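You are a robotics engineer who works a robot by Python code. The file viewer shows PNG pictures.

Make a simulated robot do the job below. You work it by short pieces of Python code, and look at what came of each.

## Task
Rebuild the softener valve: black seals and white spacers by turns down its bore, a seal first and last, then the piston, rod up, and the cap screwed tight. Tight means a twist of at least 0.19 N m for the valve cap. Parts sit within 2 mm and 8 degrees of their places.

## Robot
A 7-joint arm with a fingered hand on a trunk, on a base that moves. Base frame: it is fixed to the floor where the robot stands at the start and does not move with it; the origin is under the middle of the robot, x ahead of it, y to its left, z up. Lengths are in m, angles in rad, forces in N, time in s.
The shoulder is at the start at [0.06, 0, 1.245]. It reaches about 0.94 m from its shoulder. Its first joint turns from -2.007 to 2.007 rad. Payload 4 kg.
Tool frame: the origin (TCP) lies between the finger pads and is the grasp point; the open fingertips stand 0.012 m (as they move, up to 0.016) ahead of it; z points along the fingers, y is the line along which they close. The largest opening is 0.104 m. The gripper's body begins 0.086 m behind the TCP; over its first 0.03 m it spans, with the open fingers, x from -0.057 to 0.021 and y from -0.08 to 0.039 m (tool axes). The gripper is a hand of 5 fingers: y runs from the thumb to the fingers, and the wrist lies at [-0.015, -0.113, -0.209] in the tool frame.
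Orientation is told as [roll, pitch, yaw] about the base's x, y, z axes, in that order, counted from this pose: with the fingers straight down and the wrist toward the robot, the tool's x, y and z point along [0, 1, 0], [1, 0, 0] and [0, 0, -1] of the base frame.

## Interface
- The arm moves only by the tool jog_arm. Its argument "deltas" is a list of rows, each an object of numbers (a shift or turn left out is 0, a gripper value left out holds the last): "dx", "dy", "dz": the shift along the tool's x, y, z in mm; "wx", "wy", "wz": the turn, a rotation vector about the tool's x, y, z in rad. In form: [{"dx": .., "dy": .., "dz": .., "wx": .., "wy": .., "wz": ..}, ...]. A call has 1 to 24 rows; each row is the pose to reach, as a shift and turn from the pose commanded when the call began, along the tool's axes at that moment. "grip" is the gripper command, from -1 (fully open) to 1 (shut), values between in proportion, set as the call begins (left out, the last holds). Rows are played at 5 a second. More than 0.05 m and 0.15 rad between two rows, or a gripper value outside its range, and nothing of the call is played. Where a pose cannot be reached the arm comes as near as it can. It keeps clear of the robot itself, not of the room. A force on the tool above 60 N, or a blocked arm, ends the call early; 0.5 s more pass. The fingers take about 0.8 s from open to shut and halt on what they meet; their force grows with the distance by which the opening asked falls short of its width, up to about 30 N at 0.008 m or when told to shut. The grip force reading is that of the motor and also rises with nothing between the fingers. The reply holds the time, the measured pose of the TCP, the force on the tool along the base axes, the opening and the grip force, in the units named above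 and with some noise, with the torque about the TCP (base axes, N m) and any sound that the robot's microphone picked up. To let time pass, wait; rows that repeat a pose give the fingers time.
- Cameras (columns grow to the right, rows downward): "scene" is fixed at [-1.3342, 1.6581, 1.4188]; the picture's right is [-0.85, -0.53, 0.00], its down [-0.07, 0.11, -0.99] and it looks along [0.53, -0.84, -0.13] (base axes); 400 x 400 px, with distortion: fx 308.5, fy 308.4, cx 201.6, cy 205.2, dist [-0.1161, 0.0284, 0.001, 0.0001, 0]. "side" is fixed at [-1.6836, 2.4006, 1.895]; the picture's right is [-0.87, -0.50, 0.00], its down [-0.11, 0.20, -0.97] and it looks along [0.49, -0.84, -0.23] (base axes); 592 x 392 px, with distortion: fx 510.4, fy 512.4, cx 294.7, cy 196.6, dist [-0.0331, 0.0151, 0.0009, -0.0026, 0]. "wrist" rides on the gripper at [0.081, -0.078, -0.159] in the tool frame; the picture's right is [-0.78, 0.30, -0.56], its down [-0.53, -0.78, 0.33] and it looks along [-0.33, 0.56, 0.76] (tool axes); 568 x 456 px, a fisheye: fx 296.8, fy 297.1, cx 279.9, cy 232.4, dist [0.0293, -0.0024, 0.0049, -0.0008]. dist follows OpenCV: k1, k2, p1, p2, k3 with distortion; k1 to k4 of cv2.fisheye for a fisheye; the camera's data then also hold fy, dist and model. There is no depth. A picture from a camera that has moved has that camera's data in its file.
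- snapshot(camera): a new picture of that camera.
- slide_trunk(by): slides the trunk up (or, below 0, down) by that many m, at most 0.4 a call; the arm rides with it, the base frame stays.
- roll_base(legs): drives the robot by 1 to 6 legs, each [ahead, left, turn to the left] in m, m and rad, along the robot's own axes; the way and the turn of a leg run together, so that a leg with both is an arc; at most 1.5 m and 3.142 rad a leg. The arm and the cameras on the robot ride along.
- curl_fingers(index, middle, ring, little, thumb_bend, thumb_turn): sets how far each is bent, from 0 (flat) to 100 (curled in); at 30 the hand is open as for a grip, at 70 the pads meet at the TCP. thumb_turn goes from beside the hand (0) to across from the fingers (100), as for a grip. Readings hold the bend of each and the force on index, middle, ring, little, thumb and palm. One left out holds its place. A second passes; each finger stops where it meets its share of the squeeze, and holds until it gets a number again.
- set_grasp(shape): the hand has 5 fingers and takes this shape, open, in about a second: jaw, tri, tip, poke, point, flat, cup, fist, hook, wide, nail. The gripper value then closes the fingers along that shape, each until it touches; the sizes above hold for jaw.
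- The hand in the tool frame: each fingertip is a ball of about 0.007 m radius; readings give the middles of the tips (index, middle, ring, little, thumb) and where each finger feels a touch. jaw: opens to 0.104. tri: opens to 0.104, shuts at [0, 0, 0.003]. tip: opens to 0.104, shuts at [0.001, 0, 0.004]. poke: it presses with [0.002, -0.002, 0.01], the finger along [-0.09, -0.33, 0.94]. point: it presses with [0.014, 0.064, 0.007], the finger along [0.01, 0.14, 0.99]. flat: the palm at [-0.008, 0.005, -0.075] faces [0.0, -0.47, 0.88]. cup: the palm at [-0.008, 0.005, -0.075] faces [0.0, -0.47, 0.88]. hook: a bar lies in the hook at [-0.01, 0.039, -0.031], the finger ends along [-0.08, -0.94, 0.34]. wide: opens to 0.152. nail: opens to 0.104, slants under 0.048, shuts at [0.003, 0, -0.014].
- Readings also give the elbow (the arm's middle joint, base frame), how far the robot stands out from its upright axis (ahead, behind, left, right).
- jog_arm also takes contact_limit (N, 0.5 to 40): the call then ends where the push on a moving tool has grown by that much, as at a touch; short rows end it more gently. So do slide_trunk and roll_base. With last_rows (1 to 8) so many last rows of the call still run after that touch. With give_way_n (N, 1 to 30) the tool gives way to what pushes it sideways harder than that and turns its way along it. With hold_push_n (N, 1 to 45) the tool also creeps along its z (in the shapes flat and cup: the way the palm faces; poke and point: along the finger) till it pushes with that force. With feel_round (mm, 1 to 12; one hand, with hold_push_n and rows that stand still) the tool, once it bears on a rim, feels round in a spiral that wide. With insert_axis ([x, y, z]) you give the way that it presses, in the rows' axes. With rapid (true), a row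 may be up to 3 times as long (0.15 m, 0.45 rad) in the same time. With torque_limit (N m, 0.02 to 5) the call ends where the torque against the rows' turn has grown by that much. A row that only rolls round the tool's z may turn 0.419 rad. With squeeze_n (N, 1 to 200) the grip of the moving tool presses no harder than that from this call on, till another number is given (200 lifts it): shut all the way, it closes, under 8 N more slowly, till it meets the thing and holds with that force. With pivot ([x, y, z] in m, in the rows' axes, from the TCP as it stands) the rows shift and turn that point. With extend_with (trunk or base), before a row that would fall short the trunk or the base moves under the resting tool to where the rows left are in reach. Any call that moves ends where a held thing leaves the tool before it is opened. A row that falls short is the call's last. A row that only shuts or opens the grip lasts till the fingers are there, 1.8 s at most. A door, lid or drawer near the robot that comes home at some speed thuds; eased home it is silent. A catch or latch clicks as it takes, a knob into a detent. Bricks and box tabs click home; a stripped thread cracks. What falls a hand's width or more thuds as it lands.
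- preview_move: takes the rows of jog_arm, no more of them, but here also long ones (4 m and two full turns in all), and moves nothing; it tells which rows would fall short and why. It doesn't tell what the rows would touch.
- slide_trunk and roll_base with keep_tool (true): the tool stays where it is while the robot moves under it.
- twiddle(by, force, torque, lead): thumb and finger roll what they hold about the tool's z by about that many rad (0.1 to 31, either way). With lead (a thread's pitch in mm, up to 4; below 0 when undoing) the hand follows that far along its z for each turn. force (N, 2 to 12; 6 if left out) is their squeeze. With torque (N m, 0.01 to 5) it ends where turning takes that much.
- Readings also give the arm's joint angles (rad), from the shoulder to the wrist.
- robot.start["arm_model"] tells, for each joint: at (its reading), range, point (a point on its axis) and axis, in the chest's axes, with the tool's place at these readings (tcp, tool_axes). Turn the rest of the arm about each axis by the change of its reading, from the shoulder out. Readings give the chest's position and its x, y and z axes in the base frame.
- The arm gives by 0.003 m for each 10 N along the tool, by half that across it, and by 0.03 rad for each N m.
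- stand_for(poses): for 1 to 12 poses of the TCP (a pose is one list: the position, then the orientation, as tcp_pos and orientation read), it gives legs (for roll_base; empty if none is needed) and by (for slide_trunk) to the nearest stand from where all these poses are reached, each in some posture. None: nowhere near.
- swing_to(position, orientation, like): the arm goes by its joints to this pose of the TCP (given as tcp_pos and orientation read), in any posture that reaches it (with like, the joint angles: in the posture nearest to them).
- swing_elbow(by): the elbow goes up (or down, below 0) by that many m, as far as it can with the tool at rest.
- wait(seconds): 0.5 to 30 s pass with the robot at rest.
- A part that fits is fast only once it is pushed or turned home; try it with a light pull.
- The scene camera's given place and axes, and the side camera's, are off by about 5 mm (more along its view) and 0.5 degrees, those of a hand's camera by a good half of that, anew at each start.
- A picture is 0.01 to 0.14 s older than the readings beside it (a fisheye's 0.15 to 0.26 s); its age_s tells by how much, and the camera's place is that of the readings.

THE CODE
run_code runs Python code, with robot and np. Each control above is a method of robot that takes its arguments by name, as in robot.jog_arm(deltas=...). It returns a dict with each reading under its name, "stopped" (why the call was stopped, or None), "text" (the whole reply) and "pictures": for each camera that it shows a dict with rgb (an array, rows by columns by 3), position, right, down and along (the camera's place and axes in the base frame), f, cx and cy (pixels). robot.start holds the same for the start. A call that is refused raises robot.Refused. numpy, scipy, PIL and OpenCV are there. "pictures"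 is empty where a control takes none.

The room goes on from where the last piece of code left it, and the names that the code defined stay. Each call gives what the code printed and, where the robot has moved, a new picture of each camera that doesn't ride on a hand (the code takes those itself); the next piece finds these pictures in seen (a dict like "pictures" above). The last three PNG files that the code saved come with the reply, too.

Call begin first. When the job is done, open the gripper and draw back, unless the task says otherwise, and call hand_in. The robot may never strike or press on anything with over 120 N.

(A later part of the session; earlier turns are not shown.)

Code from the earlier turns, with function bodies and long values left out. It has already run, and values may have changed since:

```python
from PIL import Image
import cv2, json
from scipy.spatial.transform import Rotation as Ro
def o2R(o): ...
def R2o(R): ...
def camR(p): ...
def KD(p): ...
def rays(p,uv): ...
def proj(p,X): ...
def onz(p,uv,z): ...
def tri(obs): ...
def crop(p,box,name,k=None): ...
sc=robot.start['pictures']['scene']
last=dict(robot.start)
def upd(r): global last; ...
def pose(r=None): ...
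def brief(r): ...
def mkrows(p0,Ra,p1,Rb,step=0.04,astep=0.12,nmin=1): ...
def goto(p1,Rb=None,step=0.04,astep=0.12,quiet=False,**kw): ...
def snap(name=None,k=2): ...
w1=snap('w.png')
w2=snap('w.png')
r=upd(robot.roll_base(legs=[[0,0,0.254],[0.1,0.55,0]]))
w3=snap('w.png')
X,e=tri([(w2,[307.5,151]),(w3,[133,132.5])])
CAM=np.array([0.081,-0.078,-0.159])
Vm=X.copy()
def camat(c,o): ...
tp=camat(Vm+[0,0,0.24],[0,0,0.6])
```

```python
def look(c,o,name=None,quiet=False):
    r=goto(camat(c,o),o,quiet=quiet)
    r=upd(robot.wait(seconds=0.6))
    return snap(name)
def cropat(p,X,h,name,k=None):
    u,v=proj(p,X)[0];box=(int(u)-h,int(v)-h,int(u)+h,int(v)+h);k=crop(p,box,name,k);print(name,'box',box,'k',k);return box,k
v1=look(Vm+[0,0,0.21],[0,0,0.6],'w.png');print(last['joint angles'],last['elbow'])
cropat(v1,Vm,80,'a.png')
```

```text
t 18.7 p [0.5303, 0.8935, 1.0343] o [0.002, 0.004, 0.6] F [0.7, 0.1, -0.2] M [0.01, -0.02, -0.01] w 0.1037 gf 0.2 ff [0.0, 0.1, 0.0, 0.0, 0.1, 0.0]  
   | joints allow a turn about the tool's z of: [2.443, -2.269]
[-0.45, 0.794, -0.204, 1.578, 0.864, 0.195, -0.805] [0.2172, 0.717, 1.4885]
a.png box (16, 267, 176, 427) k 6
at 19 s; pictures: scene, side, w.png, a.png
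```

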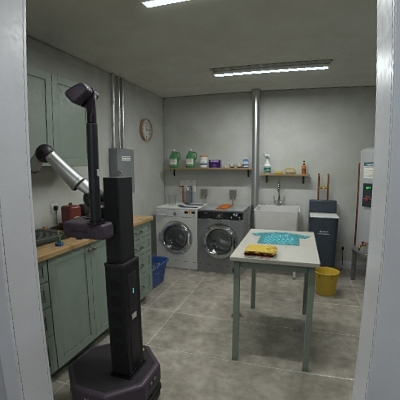

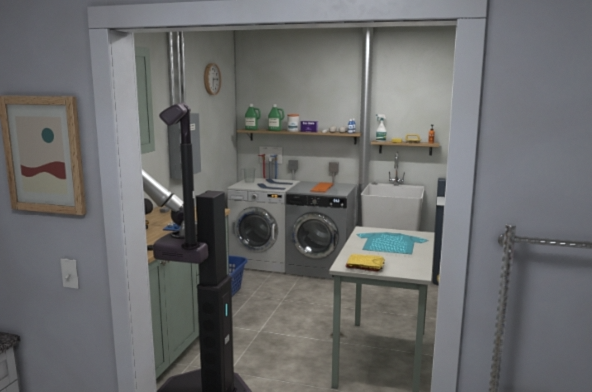

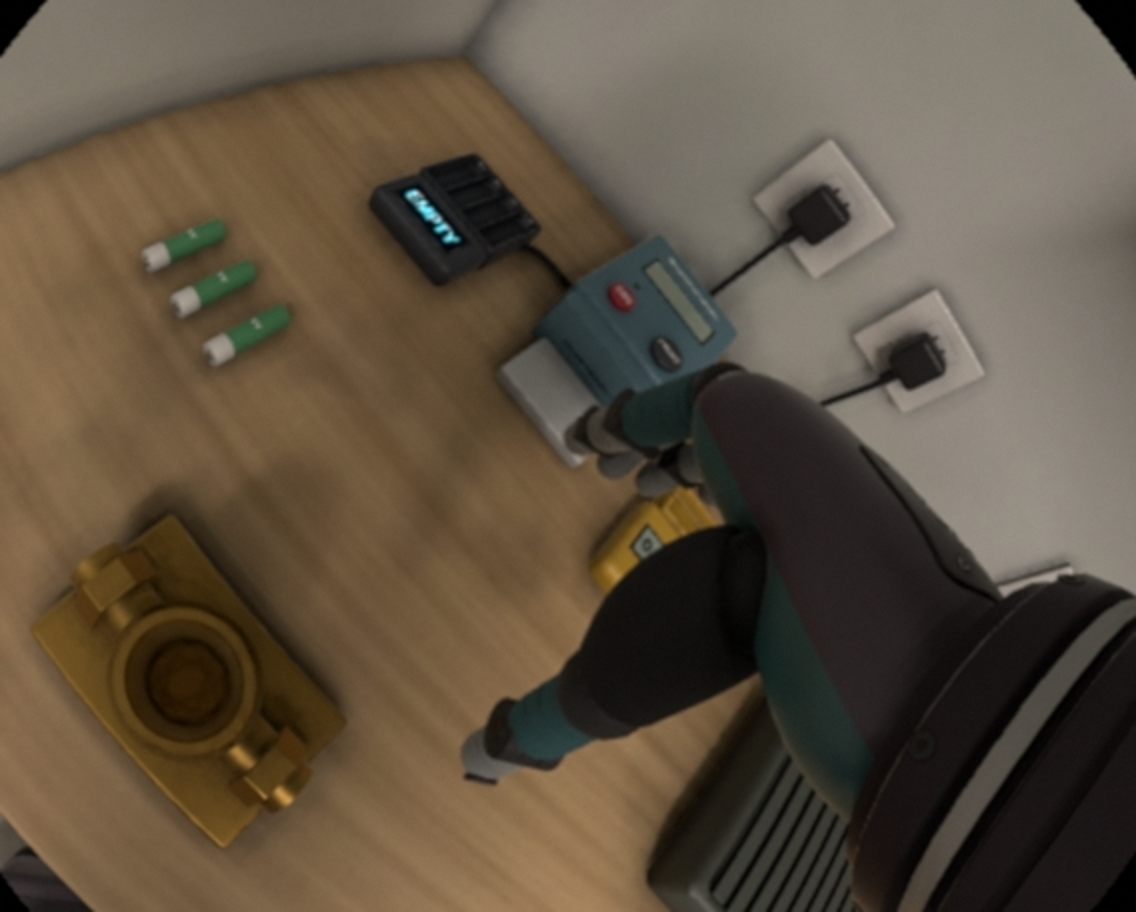

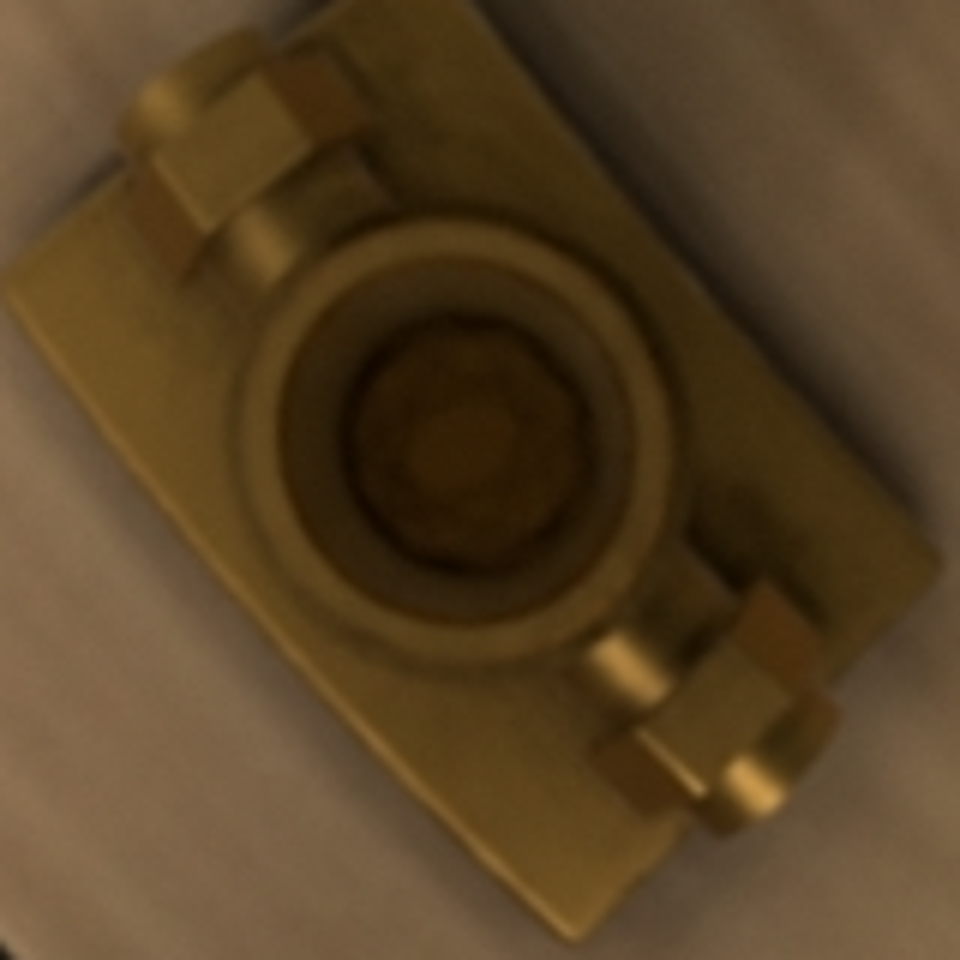

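```python
P=[];C=[]
for i in range(8):
    r=upd(robot.wait(seconds=0.5));p=snap();P.append(r['tcp_pos']+r['orientation']+r['robot x, y, heading']+r['chest position']);C.append(np.r_[p['position'],p['along']])
print(np.array(P));print(np.array(C))
print(robot.snapshot(camera='wrist')['text'], robot.snapshot(camera='wrist')['taken'])
```

```text
[[ 0.5306  0.8938  1.0341  0.002   0.      0.599  -0.0337  0.54    0.243  -0.0337  0.5458  1.2454]
 [ 0.5306  0.8938  1.0341  0.002   0.      0.599  -0.0337  0.54    0.243  -0.0337  0.5458  1.2454]
 [ 0.5306  0.8938  1.0341  0.002   0.001   0.6    -0.0337  0.54    0.243  -0.0337  0.5458  1.2454]
 [ 0.5306  0.8938  1.0341  0.002   0.001   0.6    -0.0337  0.54    0.243  -0.0337  0.5458  1.2454]
 [ 0.5306  0.8938  1.0341  0.002   0.001   0.598  -0.0337  0.54    0.243  -0.0337  0.5458  1.2454]
 [ 0.5306  0.8938  1.0341  0.001   0.      0.6    -0.0337  0.54    0.243  -0.0337  0.5458  1.2454]
 [ 0.5306  0.8938  1.0341  0.002   0.002   0.598  -0.0337  0.54    0.243  -0.0337  0.5458  1.2454]
 [ 0.5306  0.8938  1.0341  0.002   0.002   0.598  -0.0337  0.54    0.243  -0.0337  0.5458  1.2454]]
[[ 0.42    0.9164  1.1927  0.6449  0.0379 -0.7634]
 [ 0.4201  0.9164  1.1927  0.6449  0.0379 -0.7634]
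 [ 0.42    0.9164  1.1926  0.6449  0.0379 -0.7634]
 [ 0.42    0.9164  1.1926  0.6449  0.0379 -0.7634]
 [ 0.42    0.9164  1.1926  0.6449  0.0379 -0.7634]
 [ 0.4201  0.9164  1.1926  0.6449  0.0379 -0.7634]
 [ 0.4201  0.9164  1.1926  0.6449  0.0379 -0.7634]
 [ 0.4201  0.9164  1.1926  0.6449  0.0379 -0.7634]]
taken
at 23 s; pictures: scene, side
```

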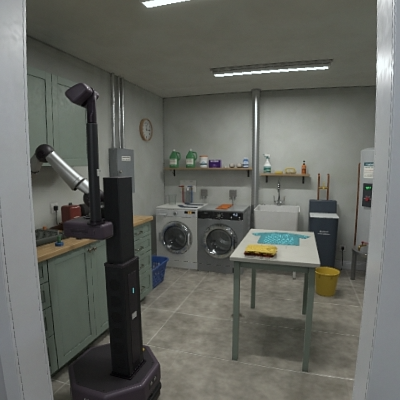

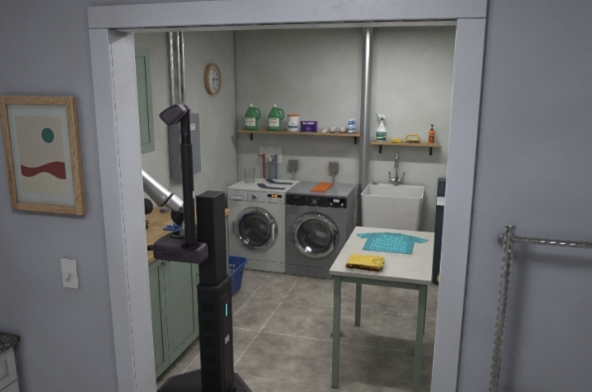

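```python
views=[v1]
plan=[([0.417,0.913,1.06],[0,0,0.6]),([0.37,0.86,1.05],[0,0,1.2]),([0.417,0.913,1.05],[0,0,1.5]),([0.45,0.85,1.08],[0,0,1.0]),([0.417,0.913,1.05],[0,0,0.0]),([0.40,0.95,1.06],[0,0,-0.6]),([0.34,0.90,1.04],[0,0,0.2]),([0.42,0.91,1.07],[0.3,-0.2,0.6]),([0.42,0.91,1.07],[-0.2,0.3,0.6])]
for tp,o in plan:
    r=goto(tp,o);upd(robot.wait(seconds=0.6));views.append(snap());print('   ',last['joint angles'],last['elbow'])
def sheet(ims,name,cols=3,size=None):
    ims=[Image.fromarray(i) if isinstance(i,np.ndarray) else i for i in ims]
    if size: ims=[i.resize(size,Image.BICUBIC) for i in ims]
    w,h=ims[0].size;rows=(len(ims)+cols-1)//cols;S=Image.new('RGB',(w*cols,h*rows))
    for k,i in enumerate(ims): S.paste(i,((k%cols)*w,(k//cols)*h))
    S.save(name)
sheet([v['rgb'] for v in views[1:]],'a.png')
```

```text
t 25.4 p [0.4157, 0.9118, 1.0572] o [0.002, 0.002, 0.598] F [0.2, -0.8, 0.6] M [0.01, 0.0, -0.01] w 0.1037 gf 0.0 ff [0.0, 0.1, 0.0, 0.1, 0.0, 0.0]  
   | joints allow a turn about the tool's z of: [3.142, -3.491]
    [-0.721, 0.595, -0.291, 1.874, 0.864, 0.077, -0.667] [0.1347, 0.7194, 1.534]
t 27.8 p [0.3667, 0.856, 1.0514] o [-0.007, 0.002, 1.207] F [0.5, -0.5, -0.2] M [0.02, -0.04, 0.01] w 0.1037 gf 0.0 ff [0.0, 0.0, 0.1, 0.0, 0.1, 0.1]  
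   | joints allow a turn about the tool's z of: [6.283, -3.316]
    [0.269, 0.613, 0.674, 2.039, 0.48, 0.11, -1.215] [0.2243, 0.5511, 1.5305]
t 29.7 p [0.4167, 0.9123, 1.0499] o [0.006, 0.001, 1.501] F [0.0, 0.9, 0.5] M [0.0, 0.06, 0.0] w 0.1037 gf 0.2 ff [0.0, 0.0, 0.0, 0.0, 0.0, 0.1]  
   | joints allow a turn about the tool's z of: [4.014, -2.618]
    [0.108, 0.773, 0.555, 1.684, 0.394, 0.433, -1.349] [0.2644, 0.5899, 1.4946]
t 31.8 p [0.4507, 0.8507, 1.0794] o [0.002, -0.006, 0.994] F [0.4, -1.0, -0.2] M [0.03, -0.01, 0.0] w 0.1037 gf 0.0 ff [0.1, 0.1, 0.0, 0.0, 0.0, 0.1]  
   | joints allow a turn about the tool's z of: [3.665, -2.967]
    [0.113, 0.581, 0.419, 1.845, 0.529, 0.223, -1.061] [0.2128, 0.5835, 1.5364]
t 34.8 p [0.4176, 0.9127, 1.0519] o [0.001, 0.0, 0.004] F [0.8, -0.1, -0.2] M [0.0, 0.01, 0.0] w 0.1037 gf 0.0 ff [0.0, 0.0, 0.0, 0.0, 0.0, 0.0]  
   | joints allow a turn about the tool's z of: [2.618, -4.189]
    [-1.4, 1.007, -1.101, 1.784, 0.855, 0.428, 0.276] [0.0006, 0.8509, 1.4287]
t 37.1 p [0.3985, 0.9506, 1.0598] o [-0.004, -0.002, -0.603] F [0.2, -0.4, -0.2] M [-0.02, 0.02, -0.01] w 0.1037 gf 0.0 ff [0.0, 0.0, 0.2, 0.0, 0.0, 0.1]  
   | joints allow a turn about the tool's z of: [1.745, -4.712]
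    [-1.487, 1.337, -1.375, 1.461, 0.731, 1.059, 1.115] [-0.0309, 0.8914, 1.3242]
t 39.8 p [0.3402, 0.9002, 1.0404] o [-0.002, -0.005, 0.197] F [0.3, 0.9, -0.1] M [0.02, -0.01, 0.0] w 0.1037 gf 0.0 ff [0.0, 0.1, 0.0, 0.0, 0.0, 0.0]  
   | joints allow a turn about the tool's z of: [2.967, -4.363]
    [-1.487, 0.796, -0.948, 2.035, 0.831, 0.166, 0.113] [-0.0193, 0.8014, 1.4901]
t 42.3 p [0.4193, 0.9096, 1.0673] o [0.304, -0.198, 0.598] F [-0.2, -0.5, 0.4] M [-0.01, 0.0, -0.02] w 0.1037 gf 0.0 ff [0.1, 0.0, 0.0, 0.1, 0.0, 0.0]  
   | joints allow a turn about the tool's z of: [3.665, -3.665]
    [0.108, 0.649, 0.52, 2.012, -0.236, -0.284, 0.159] [0.2324, 0.5895, 1.5228]
t 44.8 p [0.4212, 0.9093, 1.0718] o [-0.2, 0.3, 0.599] F [0.9, 0.7, -0.2] M [-0.07, 0.01, 0.01] w 0.1037 gf 0.0 ff [0.1, 0.1, 0.0, 0.0, 0.1, 0.0]  
   | joints allow a turn about the tool's z of: [2.094, -2.269]
    [-0.67, 0.66, -0.175, 1.592, -0.213, 0.586, 0.26] [0.1529, 0.7295, 1.5207]
at 45 s; pictures: scene, side, a.png
```

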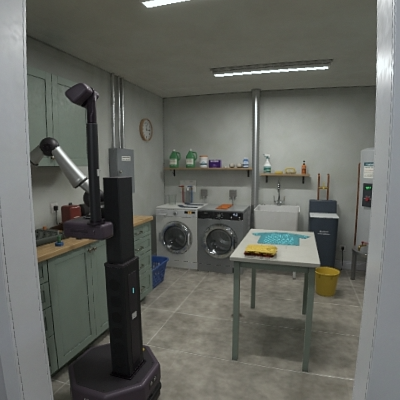

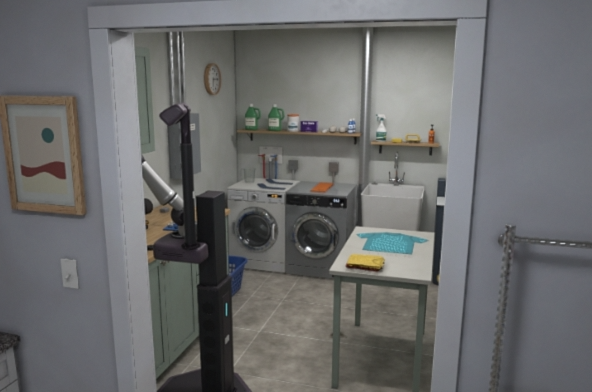

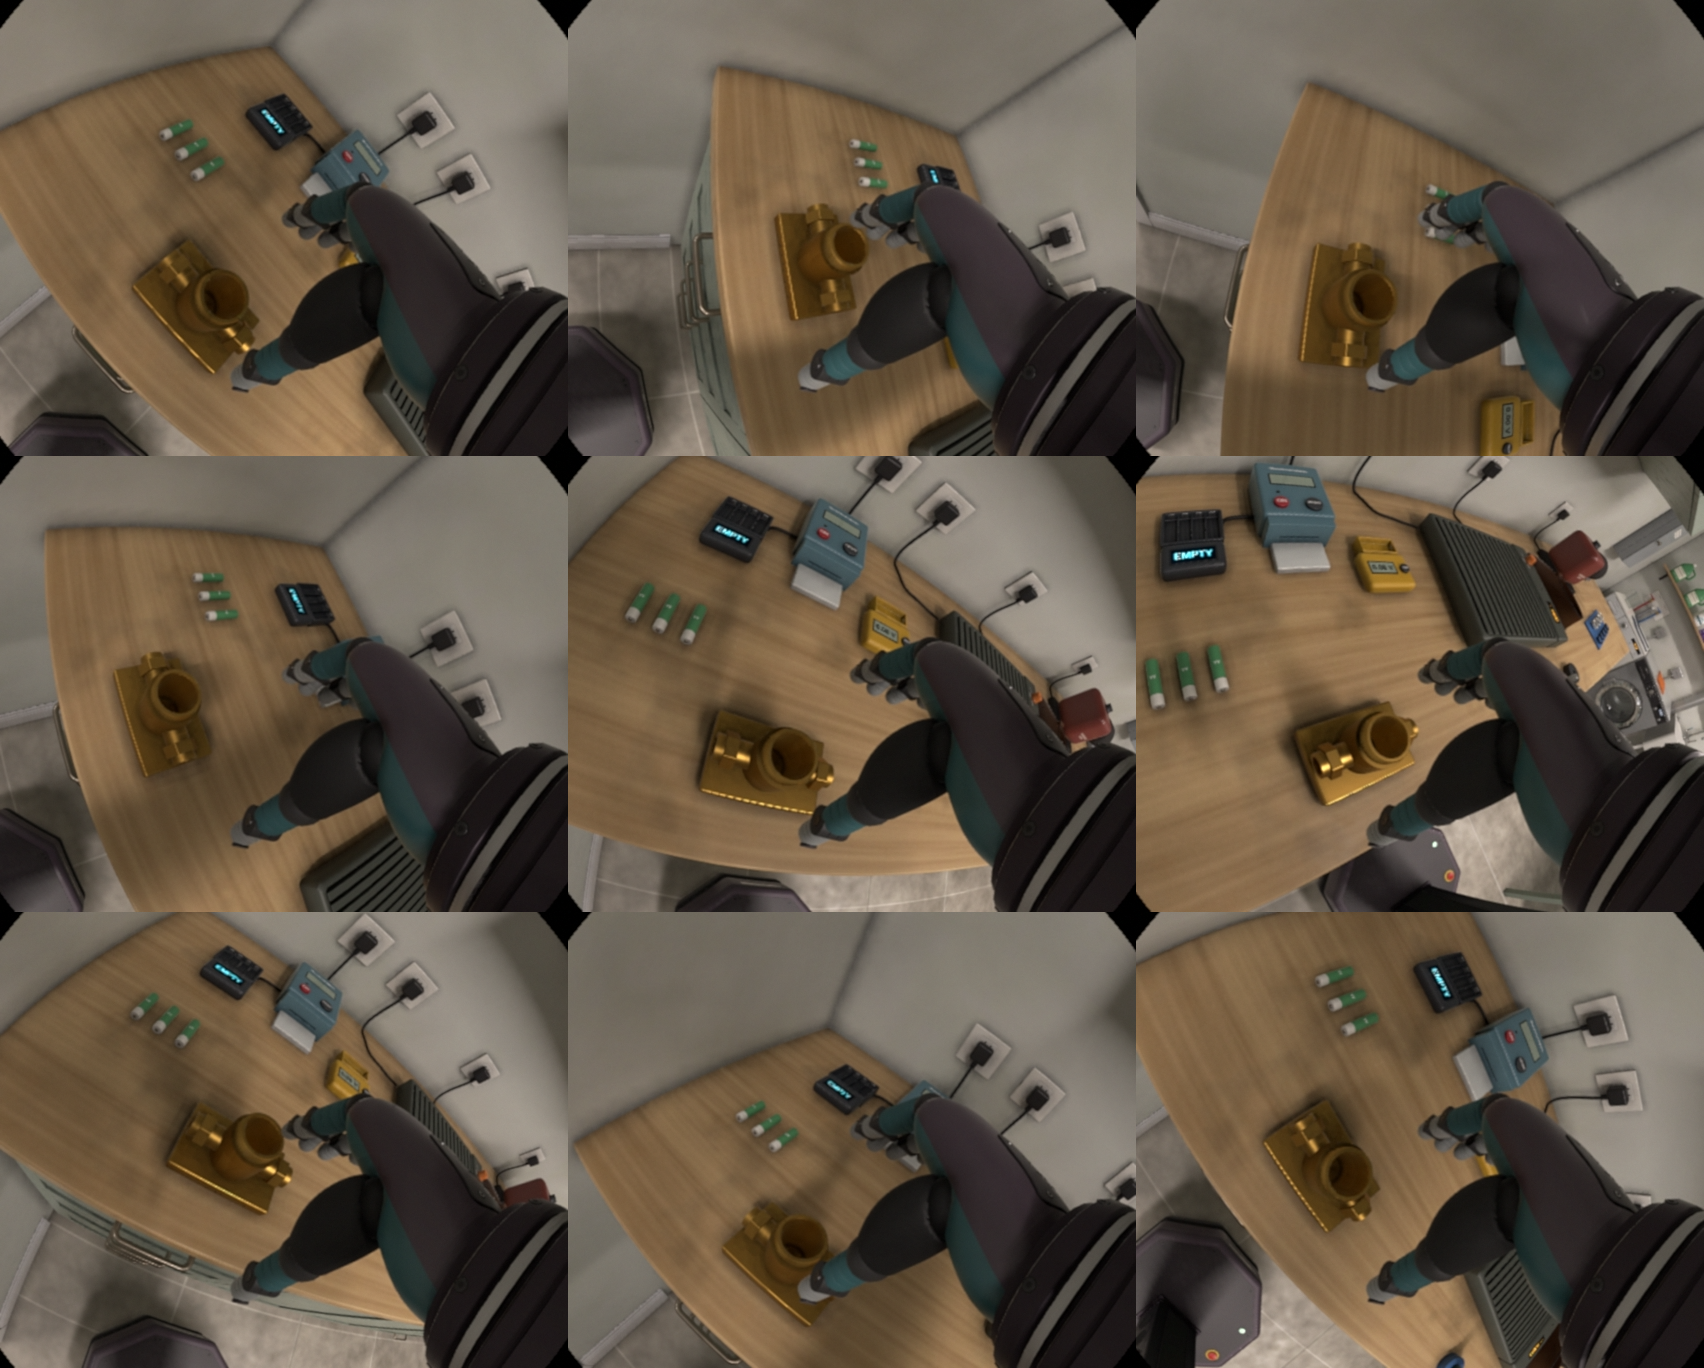

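```python
def ortho(p,c,h=0.04,n=400,R=None,gain=1.0):
    # top view: image right = -y, image up = +x
    g=(np.arange(n)-(n-1)/2)*2*h/n
    A,B=np.meshgrid(g,g)
    ex,ey=(np.array([1.,0,0]),np.array([0,1.,0])) if R is None else (R[:,0],R[:,1])
    X=np.array(c)+(-B.reshape(-1,1))*ex+(-A.reshape(-1,1))*ey
    uv=proj(p,X).reshape(n,n,2).astype(np.float32)
    im=cv2.remap(p['rgb'],uv[...,0],uv[...,1],cv2.INTER_CUBIC)
    return np.clip(im*float(gain),0,255).astype(np.uint8)
def mark(im,h,circ=(),c=(0,0),col=(0,255,255)):
    im=im.copy();n=im.shape[0];s=n/(2*h);cx=(n-1)/2-c[1]*s;cy=(n-1)/2-c[0]*s
    cv2.drawMarker(im,(int(round(cx)),int(round(cy))),col,cv2.MARKER_CROSS,12,1)
    for r in circ:
        for a in np.arange(0,2*np.pi,np.pi/18):
            cv2.circle(im,(int(round(cx+r*s*np.cos(a))),int(round(cy+r*s*np.sin(a)))),1,col,-1)
    return im
sheet([mark(ortho(v,Vm,gain=1.8),0.04,[0.0205]) for v in views],'a.png',cols=4)
for v in views:
    tp,R=v['tcp'];print(R.T@(v['position']-tp),Ro.from_matrix(R.T@camR(v)).as_rotvec())
```

```text
[ 0.0813 -0.0785 -0.1584] [-0.6727  0.668   2.5056]
[ 0.0816 -0.0776 -0.1608] [-0.6736  0.6721  2.5061]
[ 0.0814 -0.0772 -0.1588] [-0.6743  0.6696  2.5109]
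[ 0.0831 -0.0775 -0.1595] [-0.6764  0.6727  2.5071]
[ 0.0816 -0.0789 -0.1587] [-0.6726  0.6715  2.5052]
[ 0.0816 -0.078  -0.1587] [-0.6722  0.6702  2.5081]
[ 0.0808 -0.0783 -0.1587] [-0.6725  0.6715  2.5075]
[ 0.0801 -0.0768 -0.1593] [-0.6695  0.6683  2.5108]
[ 0.08   -0.0788 -0.1593] [-0.6759  0.6738  2.5076]
[ 0.0811 -0.0783 -0.1582] [-0.6723  0.6708  2.5074]
at 45 s; pictures: a.png
```

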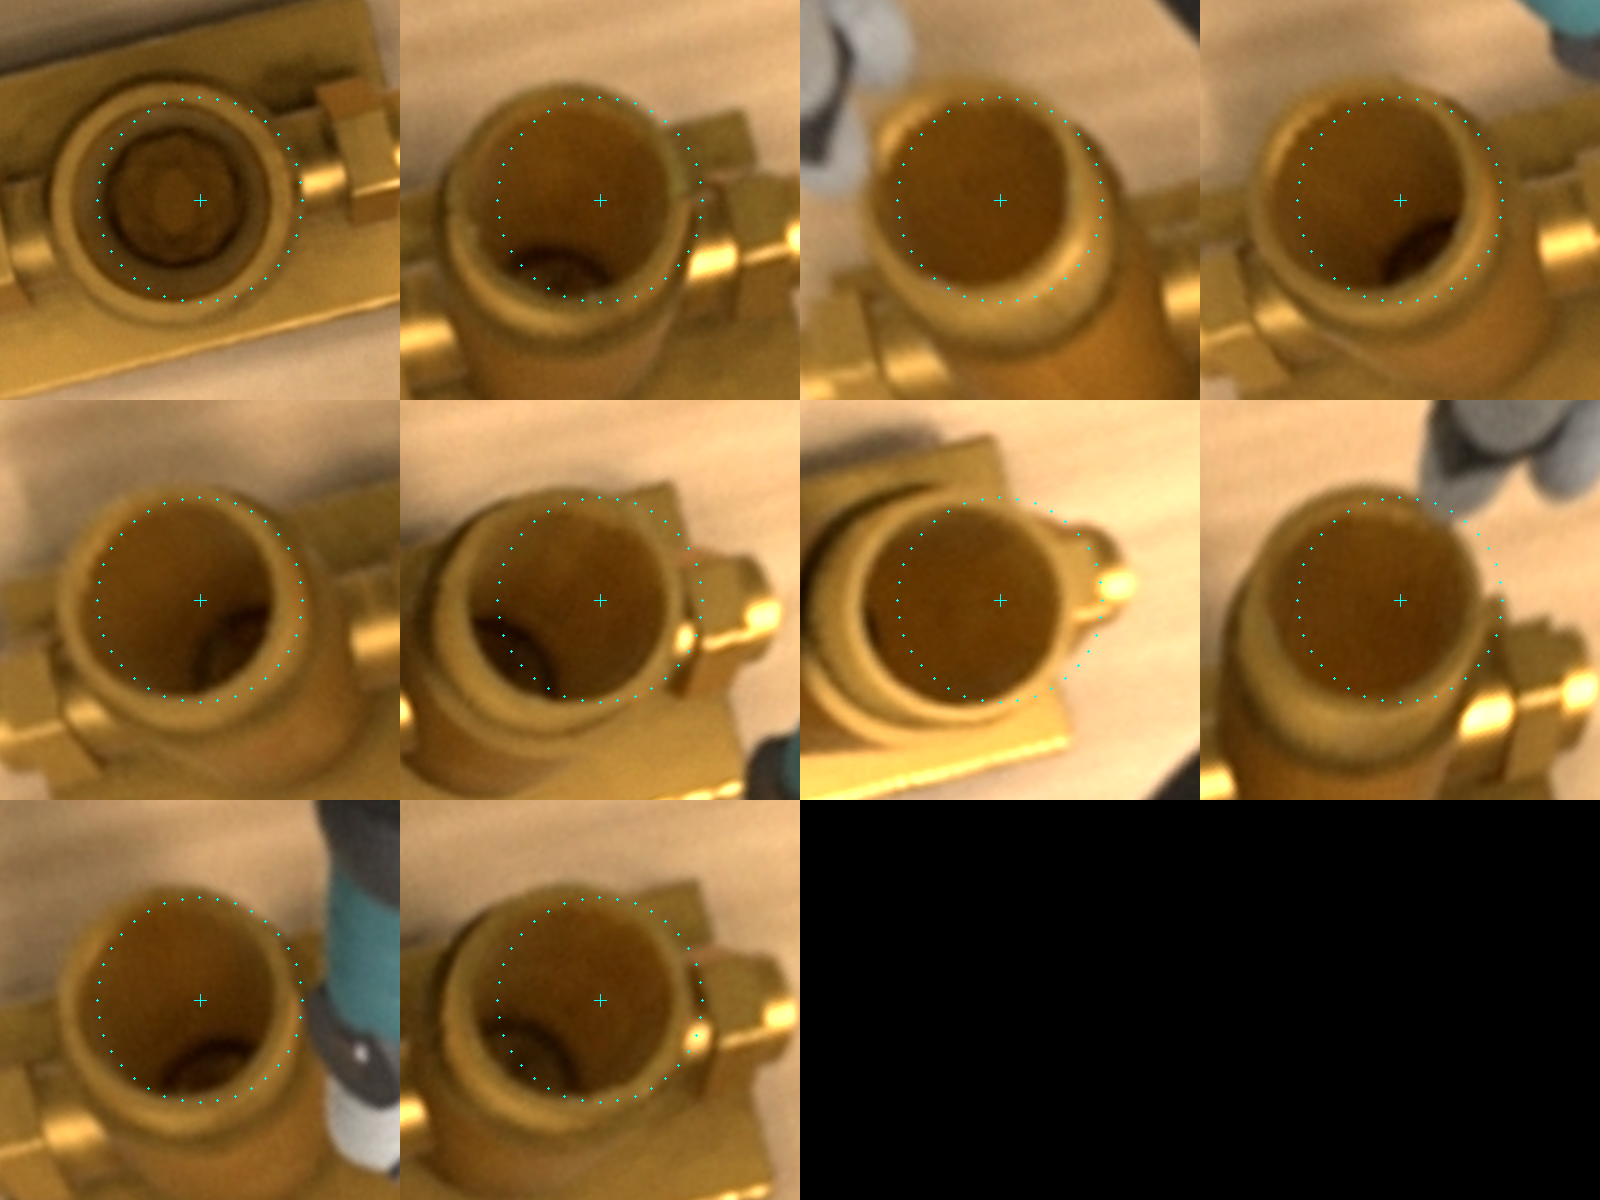

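```python
from scipy.optimize import least_squares
from scipy.sparse import lil_matrix
handmask=np.ones((456,568),np.uint8)*255
cv2.fillPoly(handmask,[np.array([[275,210],[350,170],[400,185],[505,280],[568,275],[568,456],[415,456],[410,410],[370,345],[280,395],[222,400],[225,365],[280,320],[300,275],[335,255],[290,245]])],0)
yy,xx=np.mgrid[:456,:568];handmask[np.hypot(xx-280,yy-232)>320]=0
sift=cv2.SIFT_create(contrastThreshold=0.012)
def feats(p,c,h=0.4,n=1000):
    g=(np.arange(n)-(n-1)/2)*2*h/n;A,B=np.meshgrid(g,g)
    X=np.array(c)+np.c_[-B.ravel(),-A.ravel(),0*A.ravel()]
    uv=proj(p,X).reshape(n,n,2).astype(np.float32)
    im=cv2.remap(cv2.cvtColor(p['rgb'],cv2.COLOR_RGB2GRAY),uv[...,0],uv[...,1],cv2.INTER_CUBIC)
    m=cv2.erode(cv2.remap(handmask,uv[...,0],uv[...,1],cv2.INTER_NEAREST),np.ones((15,15),np.uint8))
    kp,de=sift.detectAndCompute(im,m)
    q=np.array([k.pt for k in kp])-0.25;sz=np.array([k.size for k in kp])
    Xq=np.array(c)+np.c_[-(q[:,1]-(n-1)/2)*2*h/n,-(q[:,0]-(n-1)/2)*2*h/n,0*q[:,0]]
    ok=sz<14
    return proj(p,Xq)[ok],de[ok],Xq[ok]
def tracks_of(views,c,h=0.4):
    F=[feats(v,c,h) for v in views];par={}
    def find(a):
        while par.setdefault(a,a)!=a:a=par[a]
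        return a
    bf=cv2.BFMatcher()
    for i in range(len(views)):
        for j in range(i):
            for m,n2 in bf.knnMatch(F[i][1],F[j][1],k=2):
                if m.distance<0.7*n2.distance and np.linalg.norm(F[i][2][m.queryIdx]-F[j][2][m.trainIdx])<0.03:
                    X,e=tri([(views[i],F[i][0][m.queryIdx]),(views[j],F[j][0][m.trainIdx])])
                    if np.abs(e).max()<3: par[find((i,m.queryIdx))]=find((j,m.trainIdx))
    T={}
    for a in list(par):T.setdefault(find(a),[]).append(a)
    out=[]
    for t in T.values():
        d={}
        for i,k in t:d.setdefault(i,[]).append(F[i][0][k])
        if len(d)>=4 and all(np.ptp(np.array(x),axis=0).max()<1 for x in d.values()): out.append([(i,np.mean(x,axis=0)) for i,x in d.items()])
    return out
TR=tracks_of(views,[0.6,0.95,0.905]);print(len(TR),[sum(any(i==k for i,_ in t) for t in TR) for k in range(len(views))])
def corr(p,d,e=None):
    q=dict(p);R=camR(p);pos=p['position']+R@d[:3];R=R@Ro.from_rotvec(d[3:6]).as_matrix()
    if e is not None: pos=pos+e[:3];R=Ro.from_rotvec(e[3:]).as_matrix()@R
    q['position']=pos;q['right'],q['down'],q['along']=R.T;return q
def BA(views,TR,free=False,sp=0.0007,sr=0.002):
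    X0=np.array([tri([(views[i],uv) for i,uv in t])[0] for t in TR]);nv=len(views)
    ob=[(np.array([k for k,t in enumerate(TR) for i,uv in t if i==j],int),np.array([uv for k,t in enumerate(TR) for i,uv in t if i==j]).reshape(-1,2)) for j in range(nv)]
    ne=6*nv if free else 0
    def f(x):
        X=x[6+ne:].reshape(-1,3);o=[]
        for j in range(nv):
            o.append(((proj(corr(views[j],x[:6],x[6+6*j:12+6*j] if free else None),X[ob[j][0]])-ob[j][1])/0.3).ravel())
        o.append(x[:6]/[.003,.003,.003,.006,.006,.006])
        if free:o.append((x[6:6+ne].reshape(-1,6)/[sp,sp,sp,sr,sr,sr]).ravel())
        return np.concatenate(o)
    s=least_squares(f,np.r_[np.zeros(6+ne),X0.ravel()],loss='soft_l1',x_scale=0.001,max_nfev=40)
    n=2*sum(len(o[0]) for o in ob)
    cov=np.linalg.inv(s.jac.T@s.jac)
    print('med res px',np.median(np.abs(s.fun[:n]))*0.3,'init',np.median(np.abs(f(np.r_[np.zeros(6+ne),X0.ravel()])[:n]))*0.3,'d',s.x[:6],'sd',np.sqrt(np.diag(cov))[:6])
    return s.x[:6],s.x[6:6+ne].reshape(-1,6),s.x[6+ne:].reshape(-1,3)
d1,_,X1=BA(views,TR)
d2,E2,X2=BA(views,TR,True);print(E2)
print(np.sort(X2[:,2]))
```

```text
69 [39, 51, 15, 11, 27, 54, 41, 43, 35, 47]
med res px 0.23321344750718254 init 0.48340310488887894 d [-0.0003 -0.0008  0.0037  0.0016 -0.0013  0.0084] sd [0.0003 0.0003 0.0003 0.0008 0.0006 0.0008]
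med res px 0.15159045910550617 init 0.48340310488887894 d [ 0.0002 -0.0009  0.0005  0.0038 -0.001   0.0055] sd [0.001  0.0009 0.0017 0.0024 0.002  0.0032]
[[-0.0001  0.0002  0.0002  0.0011 -0.0005  0.0001]
 [ 0.0005 -0.0002 -0.0004 -0.0012  0.0009  0.0005]
 [-0.0008  0.     -0.0001  0.0018  0.      0.0012]
 [ 0.0008 -0.0004 -0.     -0.002   0.      0.0021]
 [ 0.0002  0.0008 -0.0002  0.0008 -0.0013 -0.0002]
 [-0.0002 -0.0001  0.0001 -0.0005  0.0003 -0.0014]
 [ 0.0001 -0.0004 -0.0003  0.0001 -0.0001 -0.0012]
 [-0.0009  0.0005  0.0003 -0.0015 -0.0013 -0.0023]
 [-0.     -0.0001  0.0006  0.0022  0.0008  0.0032]
 [ 0.0002 -0.0001 -0.     -0.0004  0.0005 -0.0009]]
[0.8869 0.8945 0.8969 0.898  0.8996 0.8997 0.8998 0.8999 0.9004 0.9007 0.9063 0.9085 0.909  0.9095 0.9097 0.9102 0.911  0.9118 0.9122 0.9125 0.9129
 0.913  0.913  0.913  0.9136 0.9138 0.9139 0.9209 0.9224 0.9231 0.9234 0.9236 0.9237 0.9247 0.9256 0.9256 0.9256 0.9258 0.9258 0.9267 0.9267 0.9268
 0.9269 0.927  0.9272 0.9273 0.9273 0.9289 0.929  0.9294 0.9303 0.9462 0.9481 0.9486 0.95   0.9503 0.9508 0.9516 0.9516 0.9522 0.9529 0.9531 0.9535
 0.9559 0.9562 0.9567 0.957  0.9577 0.9578]
at 45 s; pictures: none, as the robot has not moved
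```

```python
from scipy.ndimage import map_coordinates,gaussian_filter,gaussian_filter1d
DC=(d1+d2)/2
def edgepts(p,c,r,sign,w=0.003,angs=None,R=None,chan=None,na=72,minq=0.0):
    R=np.eye(3) if R is None else R
    g=p['rgb'].astype(float);g=g.mean(2) if chan is None else g@np.array(chan,float)
    g=gaussian_filter(g,0.5)
    angs=np.arange(na)*2*np.pi/na if angs is None else angs
    rs=r+np.linspace(-w,w,41);out=[]
    for a in angs:
        prof=0
        for da in(-0.03,0,0.03):
            X=np.array(c)+np.outer(rs,R[:,0]*np.cos(a+da)+R[:,1]*np.sin(a+da));uv=proj(p,X)
            prof=prof+map_coordinates(g,[uv[:,1],uv[:,0]],order=3,prefilter=False,mode='nearest')/3
        d=np.gradient(prof)/(rs[1]-rs[0])/1000;d=d*sign if sign else np.abs(d)
        k=np.argmax(d)
        if 0<k<40 and d[k]>minq:
            o=0.5*(d[k-1]-d[k+1])/(d[k-1]-2*d[k]+d[k+1]);rr=rs[k]+o*(rs[1]-rs[0])
            out.append(np.r_[proj(p,np.array(c)+rr*(R[:,0]*np.cos(a)+R[:,1]*np.sin(a)))[0],d[k],a])
    return np.array(out).reshape(-1,4)
def fitcirc(vs,c,r,sign,fixz=False,fixr=False,its=3,w=0.003,minq=3,**kw):
    c=np.array(c,float)
    for it in range(its):
        E=[edgepts(v,c,r,sign,w if it==0 else min(w,0.002),minq=minq,**kw) for v in vs]
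        def f(x):
            o=[]
            for v,e in zip(vs,E):
                if len(e)==0: continue
                X=onz(v,e[:,:2],c[2] if fixz else x[2]);o.append((np.linalg.norm(X[:,:2]-x[:2],axis=1)-(r if fixr else x[3]))/0.0003)
            return np.concatenate(o)
        s=least_squares(f,np.r_[c,r],loss='cauchy',x_scale=0.001)
        c=np.r_[s.x[:2],c[2] if fixz else s.x[2]];r=r if fixr else s.x[3]
    return c,r,np.median(np.abs(s.fun))*0.3,len(s.fun)
cv_=[corr(v,d2,e) for v,e in zip(views,E2)]
c,r,m,n=fitcirc(cv_,[0.4175,0.919,0.983],0.0195,1);print(c,r,m,n)
cv1=[corr(v,d1) for v in views]
print(fitcirc(cv1,c,r,1))
for v in views: print(fitcirc([corr(v,DC)],c,r,1,fixz=True))
Vm=c;Rb=r
sheet([mark(ortho(v,Vm,gain=1.8),0.04,[Rb,0.024]) for v in cv_],'a.png',cols=4)
```

```text
[0.4175 0.9212 0.9844] 0.019885097313469484 0.20981117655043302 560
(array([0.4182, 0.9209, 0.9822]), np.float64(0.019696286333292595), np.float64(0.3306502409610723), 581)
(array([0.4182, 0.9211, 0.9844]), np.float64(0.019903265996211485), np.float64(0.0301508105386393), 72)
(array([0.4174, 0.9214, 0.9844]), np.float64(0.019656781652378757), np.float64(0.12437797516725788), 47)
(array([0.4179, 0.9203, 0.9844]), np.float64(0.019867810499425983), np.float64(0.2192204997861977), 49)
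(array([0.4166, 0.9206, 0.9844]), np.float64(0.018921546492224273), np.float64(0.4026101505106919), 70)
(array([0.4172, 0.9201, 0.9844]), np.float64(0.019664854449734114), np.float64(0.11872033801238469), 62)
(array([0.4177, 0.9215, 0.9844]), np.float64(0.01971374580303267), np.float64(0.0950571437977072), 58)
(array([0.4175, 0.9219, 0.9844]), np.float64(0.019698796419179015), np.float64(0.07841600126110883), 72)
(array([0.4188, 0.9219, 0.9844]), np.float64(0.02123191400085494), np.float64(0.298058082895937), 64)
(array([0.4178, 0.9202, 0.9844]), np.float64(0.019754504941641687), np.float64(0.11526520625425309), 53)
(array([0.4171, 0.9211, 0.9844]), np.float64(0.019700477534174383), np.float64(0.1217549586626579), 54)
at 45 s; pictures: a.png
```

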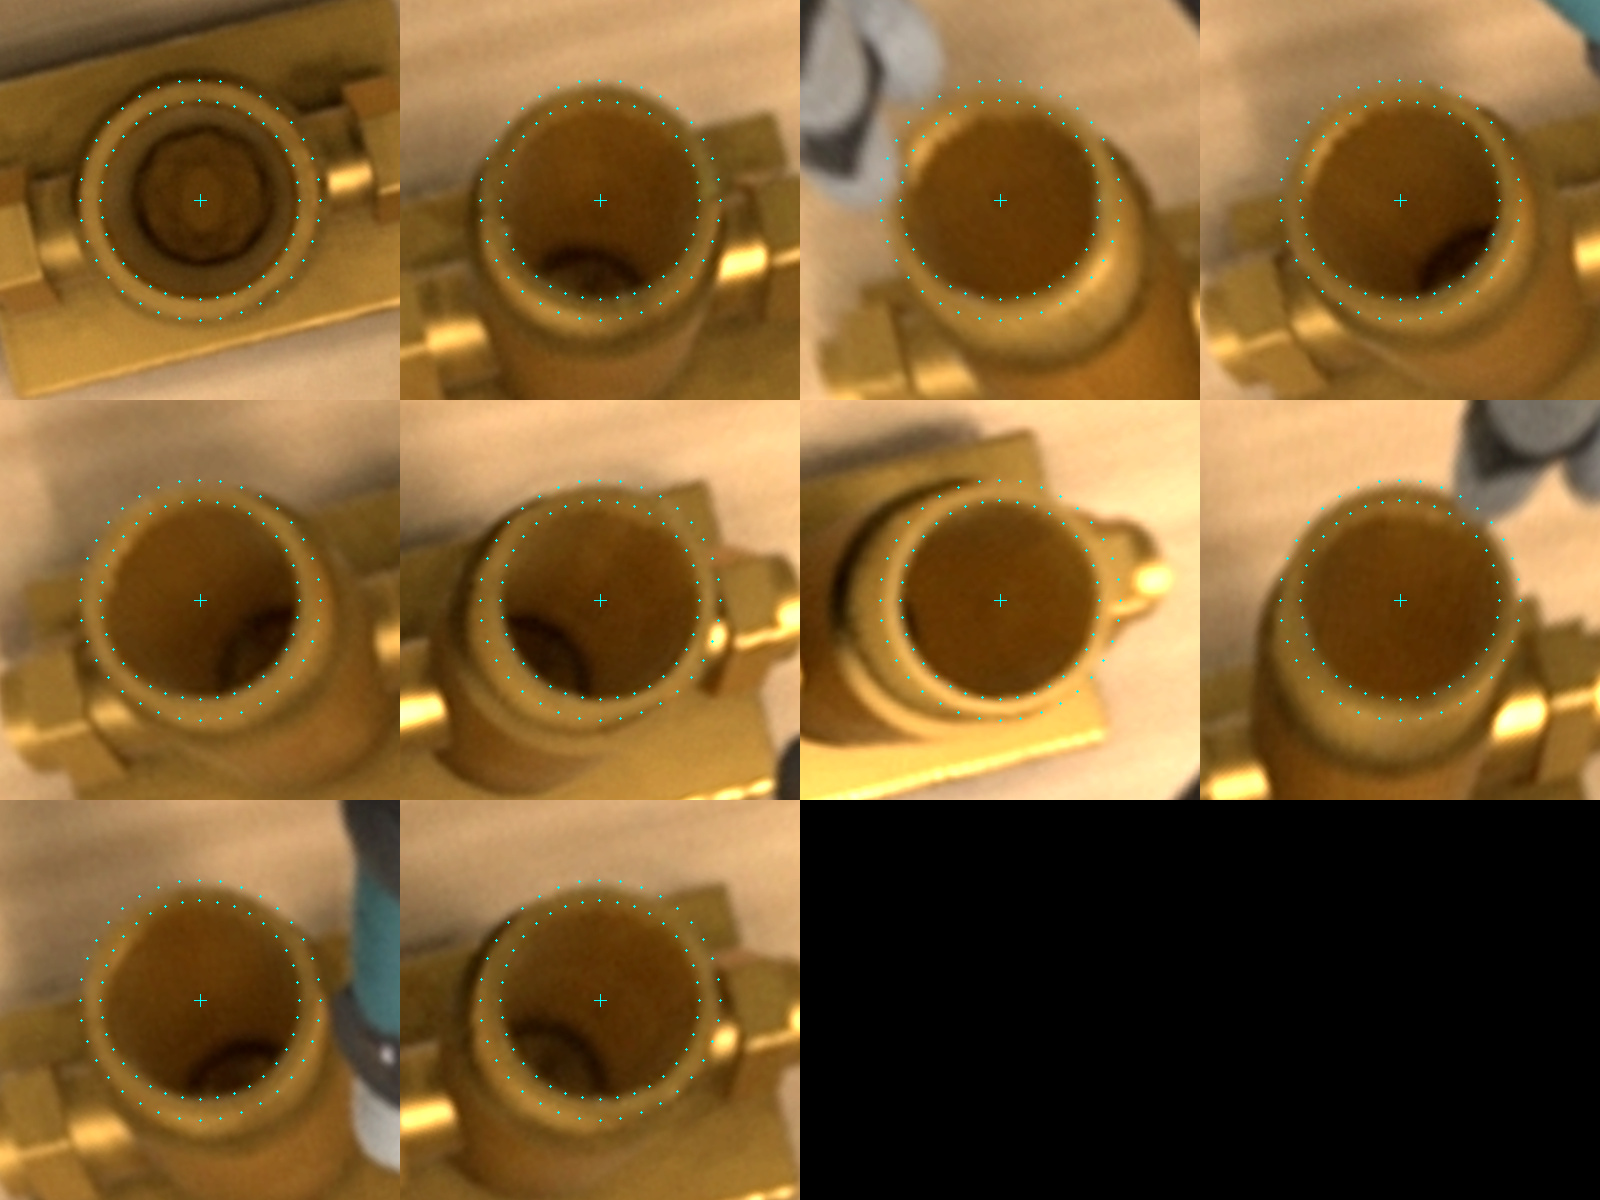

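```python
TH=0.25
U=np.array([np.cos(TH),np.sin(TH),0]);Vv=np.array([-np.sin(TH),np.cos(TH),0]);Z=np.array([0,0,1.])
def uvz(u,v,z): return u*U+v*Vv+z*Z
def touv(p): return np.array([p[0]*U[0]+p[1]*U[1],p[0]*Vv[0]+p[1]*Vv[1],p[2] if len(p)>2 else 0])
goto([0.40,0.85,1.15],[0,0,0.4])
r=upd(robot.slide_trunk(by=-0.0001)) if False else None
pv=[]
for tp,o in [([0.47,0.55,1.10],[0,0,0.25]),([0.44,0.46,1.06],[0,0,0.5]),([0.55,0.45,1.08],[0,0,0.25]),([0.50,0.33,1.04],[0,0,-0.1]),([0.53,0.26,1.02],[0,0,0.0])]:
    r=goto(tp,o);upd(robot.wait(seconds=0.6));pv.append(snap());print('   ',last['joint angles'],last['elbow'])
sheet([v['rgb'] for v in pv],'a.png')
```

```text
t 46.8 p [0.3981, 0.853, 1.1474] o [0.001, 0.003, 0.4] F [0.2, -0.7, -0.4] M [0.03, 0.0, 0.0] w 0.1037 gf 0.0 ff [0.0, 0.0, 0.0, 0.0, 0.0, 0.0]  
   | joints allow a turn about the tool's z of: [3.142, -0.175]
t 49.1 p [0.4724, 0.545, 1.1039] o [0.001, 0.004, 0.251] F [-0.1, 0.4, 0.6] M [-0.02, 0.02, 0.0] w 0.1037 gf 0.0 ff [0.0, 0.1, 0.0, 0.0, 0.0, 0.1]  
   | joints allow a turn about the tool's z of: [0.175, -3.491]
    [0.951, 0.4, 0.628, 2.08, 0.195, 0.141, -0.628] [0.1276, 0.4699, 1.5702]
t 51.6 p [0.4399, 0.463, 1.0618] o [-0.002, -0.004, 0.498] F [-0.1, 0.2, -0.3] M [-0.02, -0.01, 0.0] w 0.1037 gf 0.1 ff [0.1, 0.0, 0.0, 0.1, 0.1, 0.0]  
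   | joints allow a turn about the tool's z of: [0.873, -3.142]
    [1.468, 0.691, 0.929, 2.054, 0.033, 0.251, -1.061] [0.0985, 0.3469, 1.516]
t 53.4 p [0.5471, 0.4488, 1.0772] o [0.002, 0.002, 0.253] F [0.6, 0.2, -1.0] M [0.02, 0.0, 0.0] w 0.1037 gf 0.1 ff [0.0, 0.0, 0.0, 0.0, 0.0, 0.0]  
   | joints allow a turn about the tool's z of: [3.665, -2.793]
    [1.035, 0.682, 0.59, 1.754, 0.086, 0.262, -0.742] [0.1759, 0.3996, 1.5151]
t 55.4 p [0.4984, 0.3309, 1.0407] o [0.005, 0.003, -0.105] F [-0.4, 0.6, -0.5] M [-0.02, -0.01, 0.03] w 0.1037 gf 0.1 ff [0.1, 0.0, 0.0, 0.0, 0.0, 0.0]  
   | joints allow a turn about the tool's z of: [3.665, -3.142]
    [1.192, 0.703, 0.487, 1.827, 0.136, 0.106, -0.681] [0.1564, 0.3749, 1.5108]
t 57.2 p [0.5293, 0.2604, 1.019] o [0.0, -0.006, 0.003] F [0.6, -0.7, 0.5] M [0.03, -0.01, 0.0] w 0.1037 gf 0.1 ff [0.0, 0.0, 0.0, 0.0, 0.0, 0.0]  
   | joints allow a turn about the tool's z of: [3.142, -2.094]
    [1.3, 0.915, 0.565, 1.546, 0.042, 0.279, -0.838] [0.1574, 0.3182, 1.4556]
at 58 s; pictures: scene, side, a.png
```

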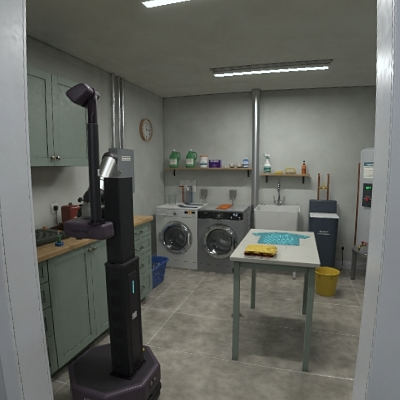

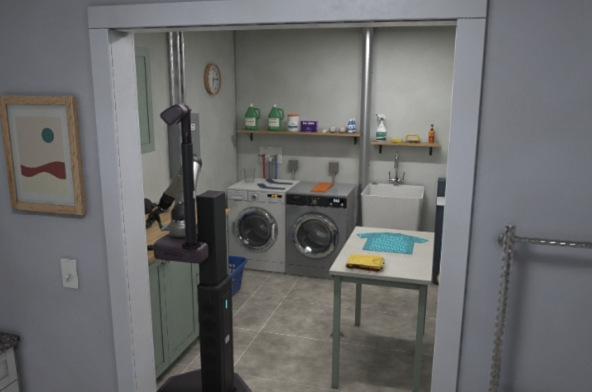

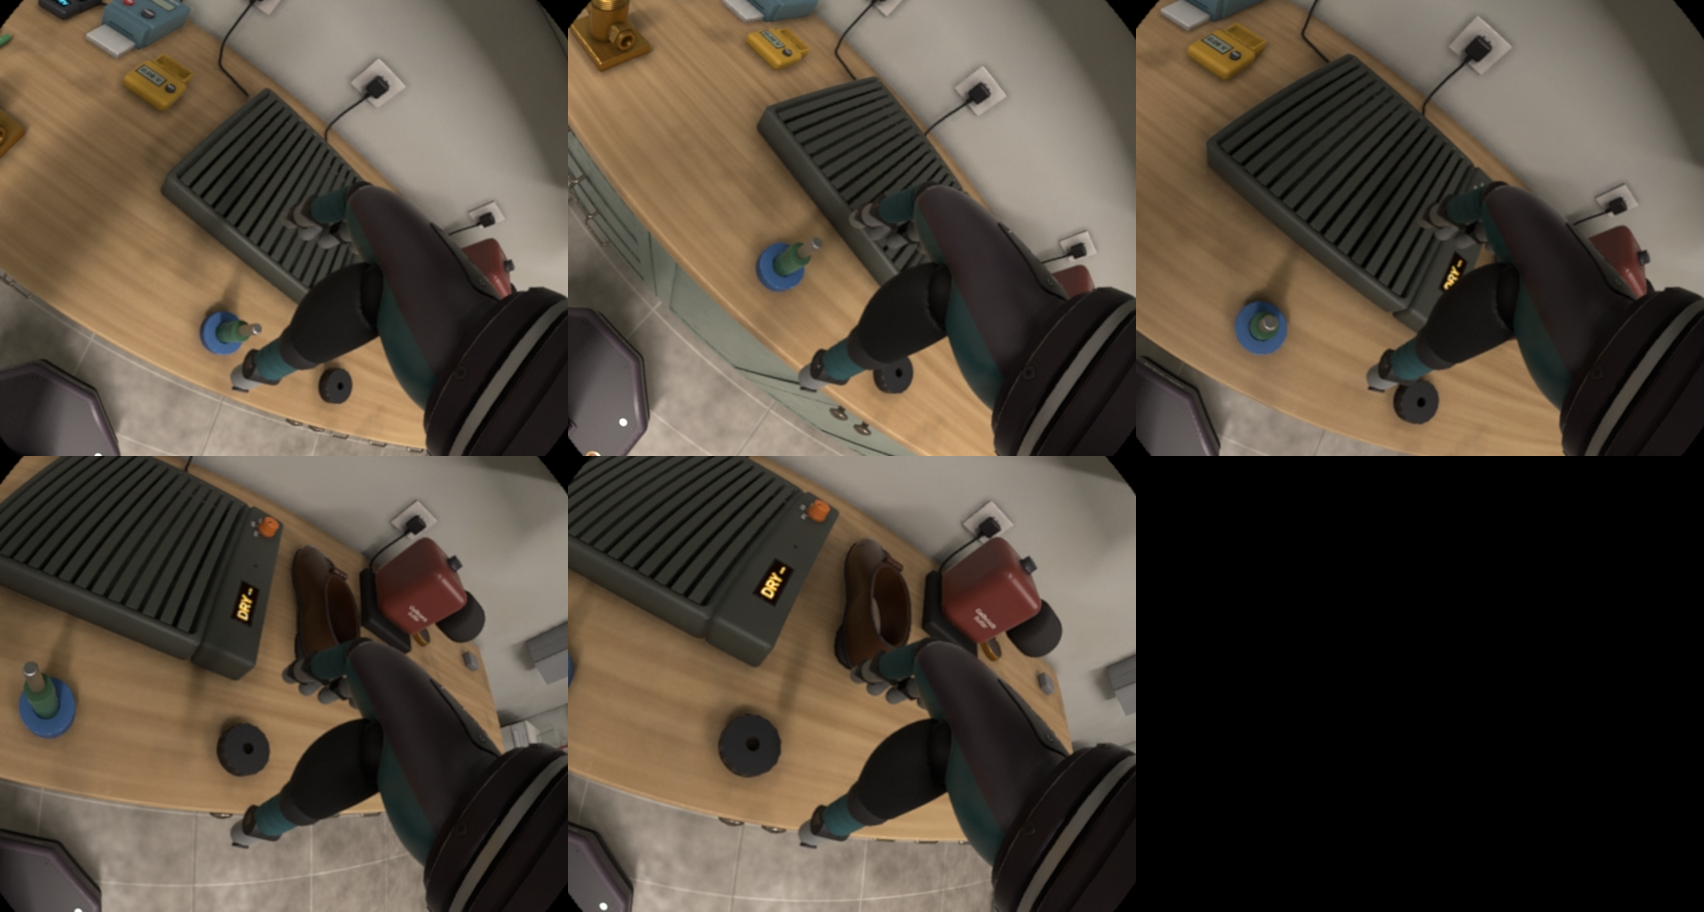

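```python
pc=[corr(v,DC) for v in pv]
Prod,e=tri([(pc[0],[257,329]),(pc[1],[817-568,243]),(pc[2],[1271-1136,323]),(pc[3],[30,667-456])]);print(Prod,e)
Cp,e=tri([(pc[0],[340,386]),(pc[1],[898-568,372]),(pc[2],[1421-1136,402]),(pc[3],[248,748-456]),(pc[4],[753-568,744-456])]);print(Cp,e)
def cropim(p,X,h,k):
    u,v=proj(p,X)[0];box=(int(u)-h,int(v)-h,int(u)+h,int(v)+h)
    return Image.fromarray(p['rgb']).crop(box).resize((2*h*k,2*h*k),Image.BICUBIC)
def gam(im,g=0.6): return (255*(np.asarray(im)/255.)**g).astype(np.uint8)
sheet([gam(cropim(v,Prod-[0,0,0.04],50,5)) for v in pc[:4]]+[gam(cropim(v,Cp,50,5)) for v in pc[3:]],'a.png')
```

```text
[0.4855 0.4979 0.9981] [array([ 0.9, -1.4]), array([0.4, 0.6]), array([-1.5, -0.1]), array([-0. ,  1.6])]
[0.5333 0.2957 0.9167] [array([ 0.3, -1. ]), array([0.5, 0.6]), array([-0.8,  0.1]), array([-0. ,  0.4]), array([-0.2,  0.4])]
at 58 s; pictures: a.png
```

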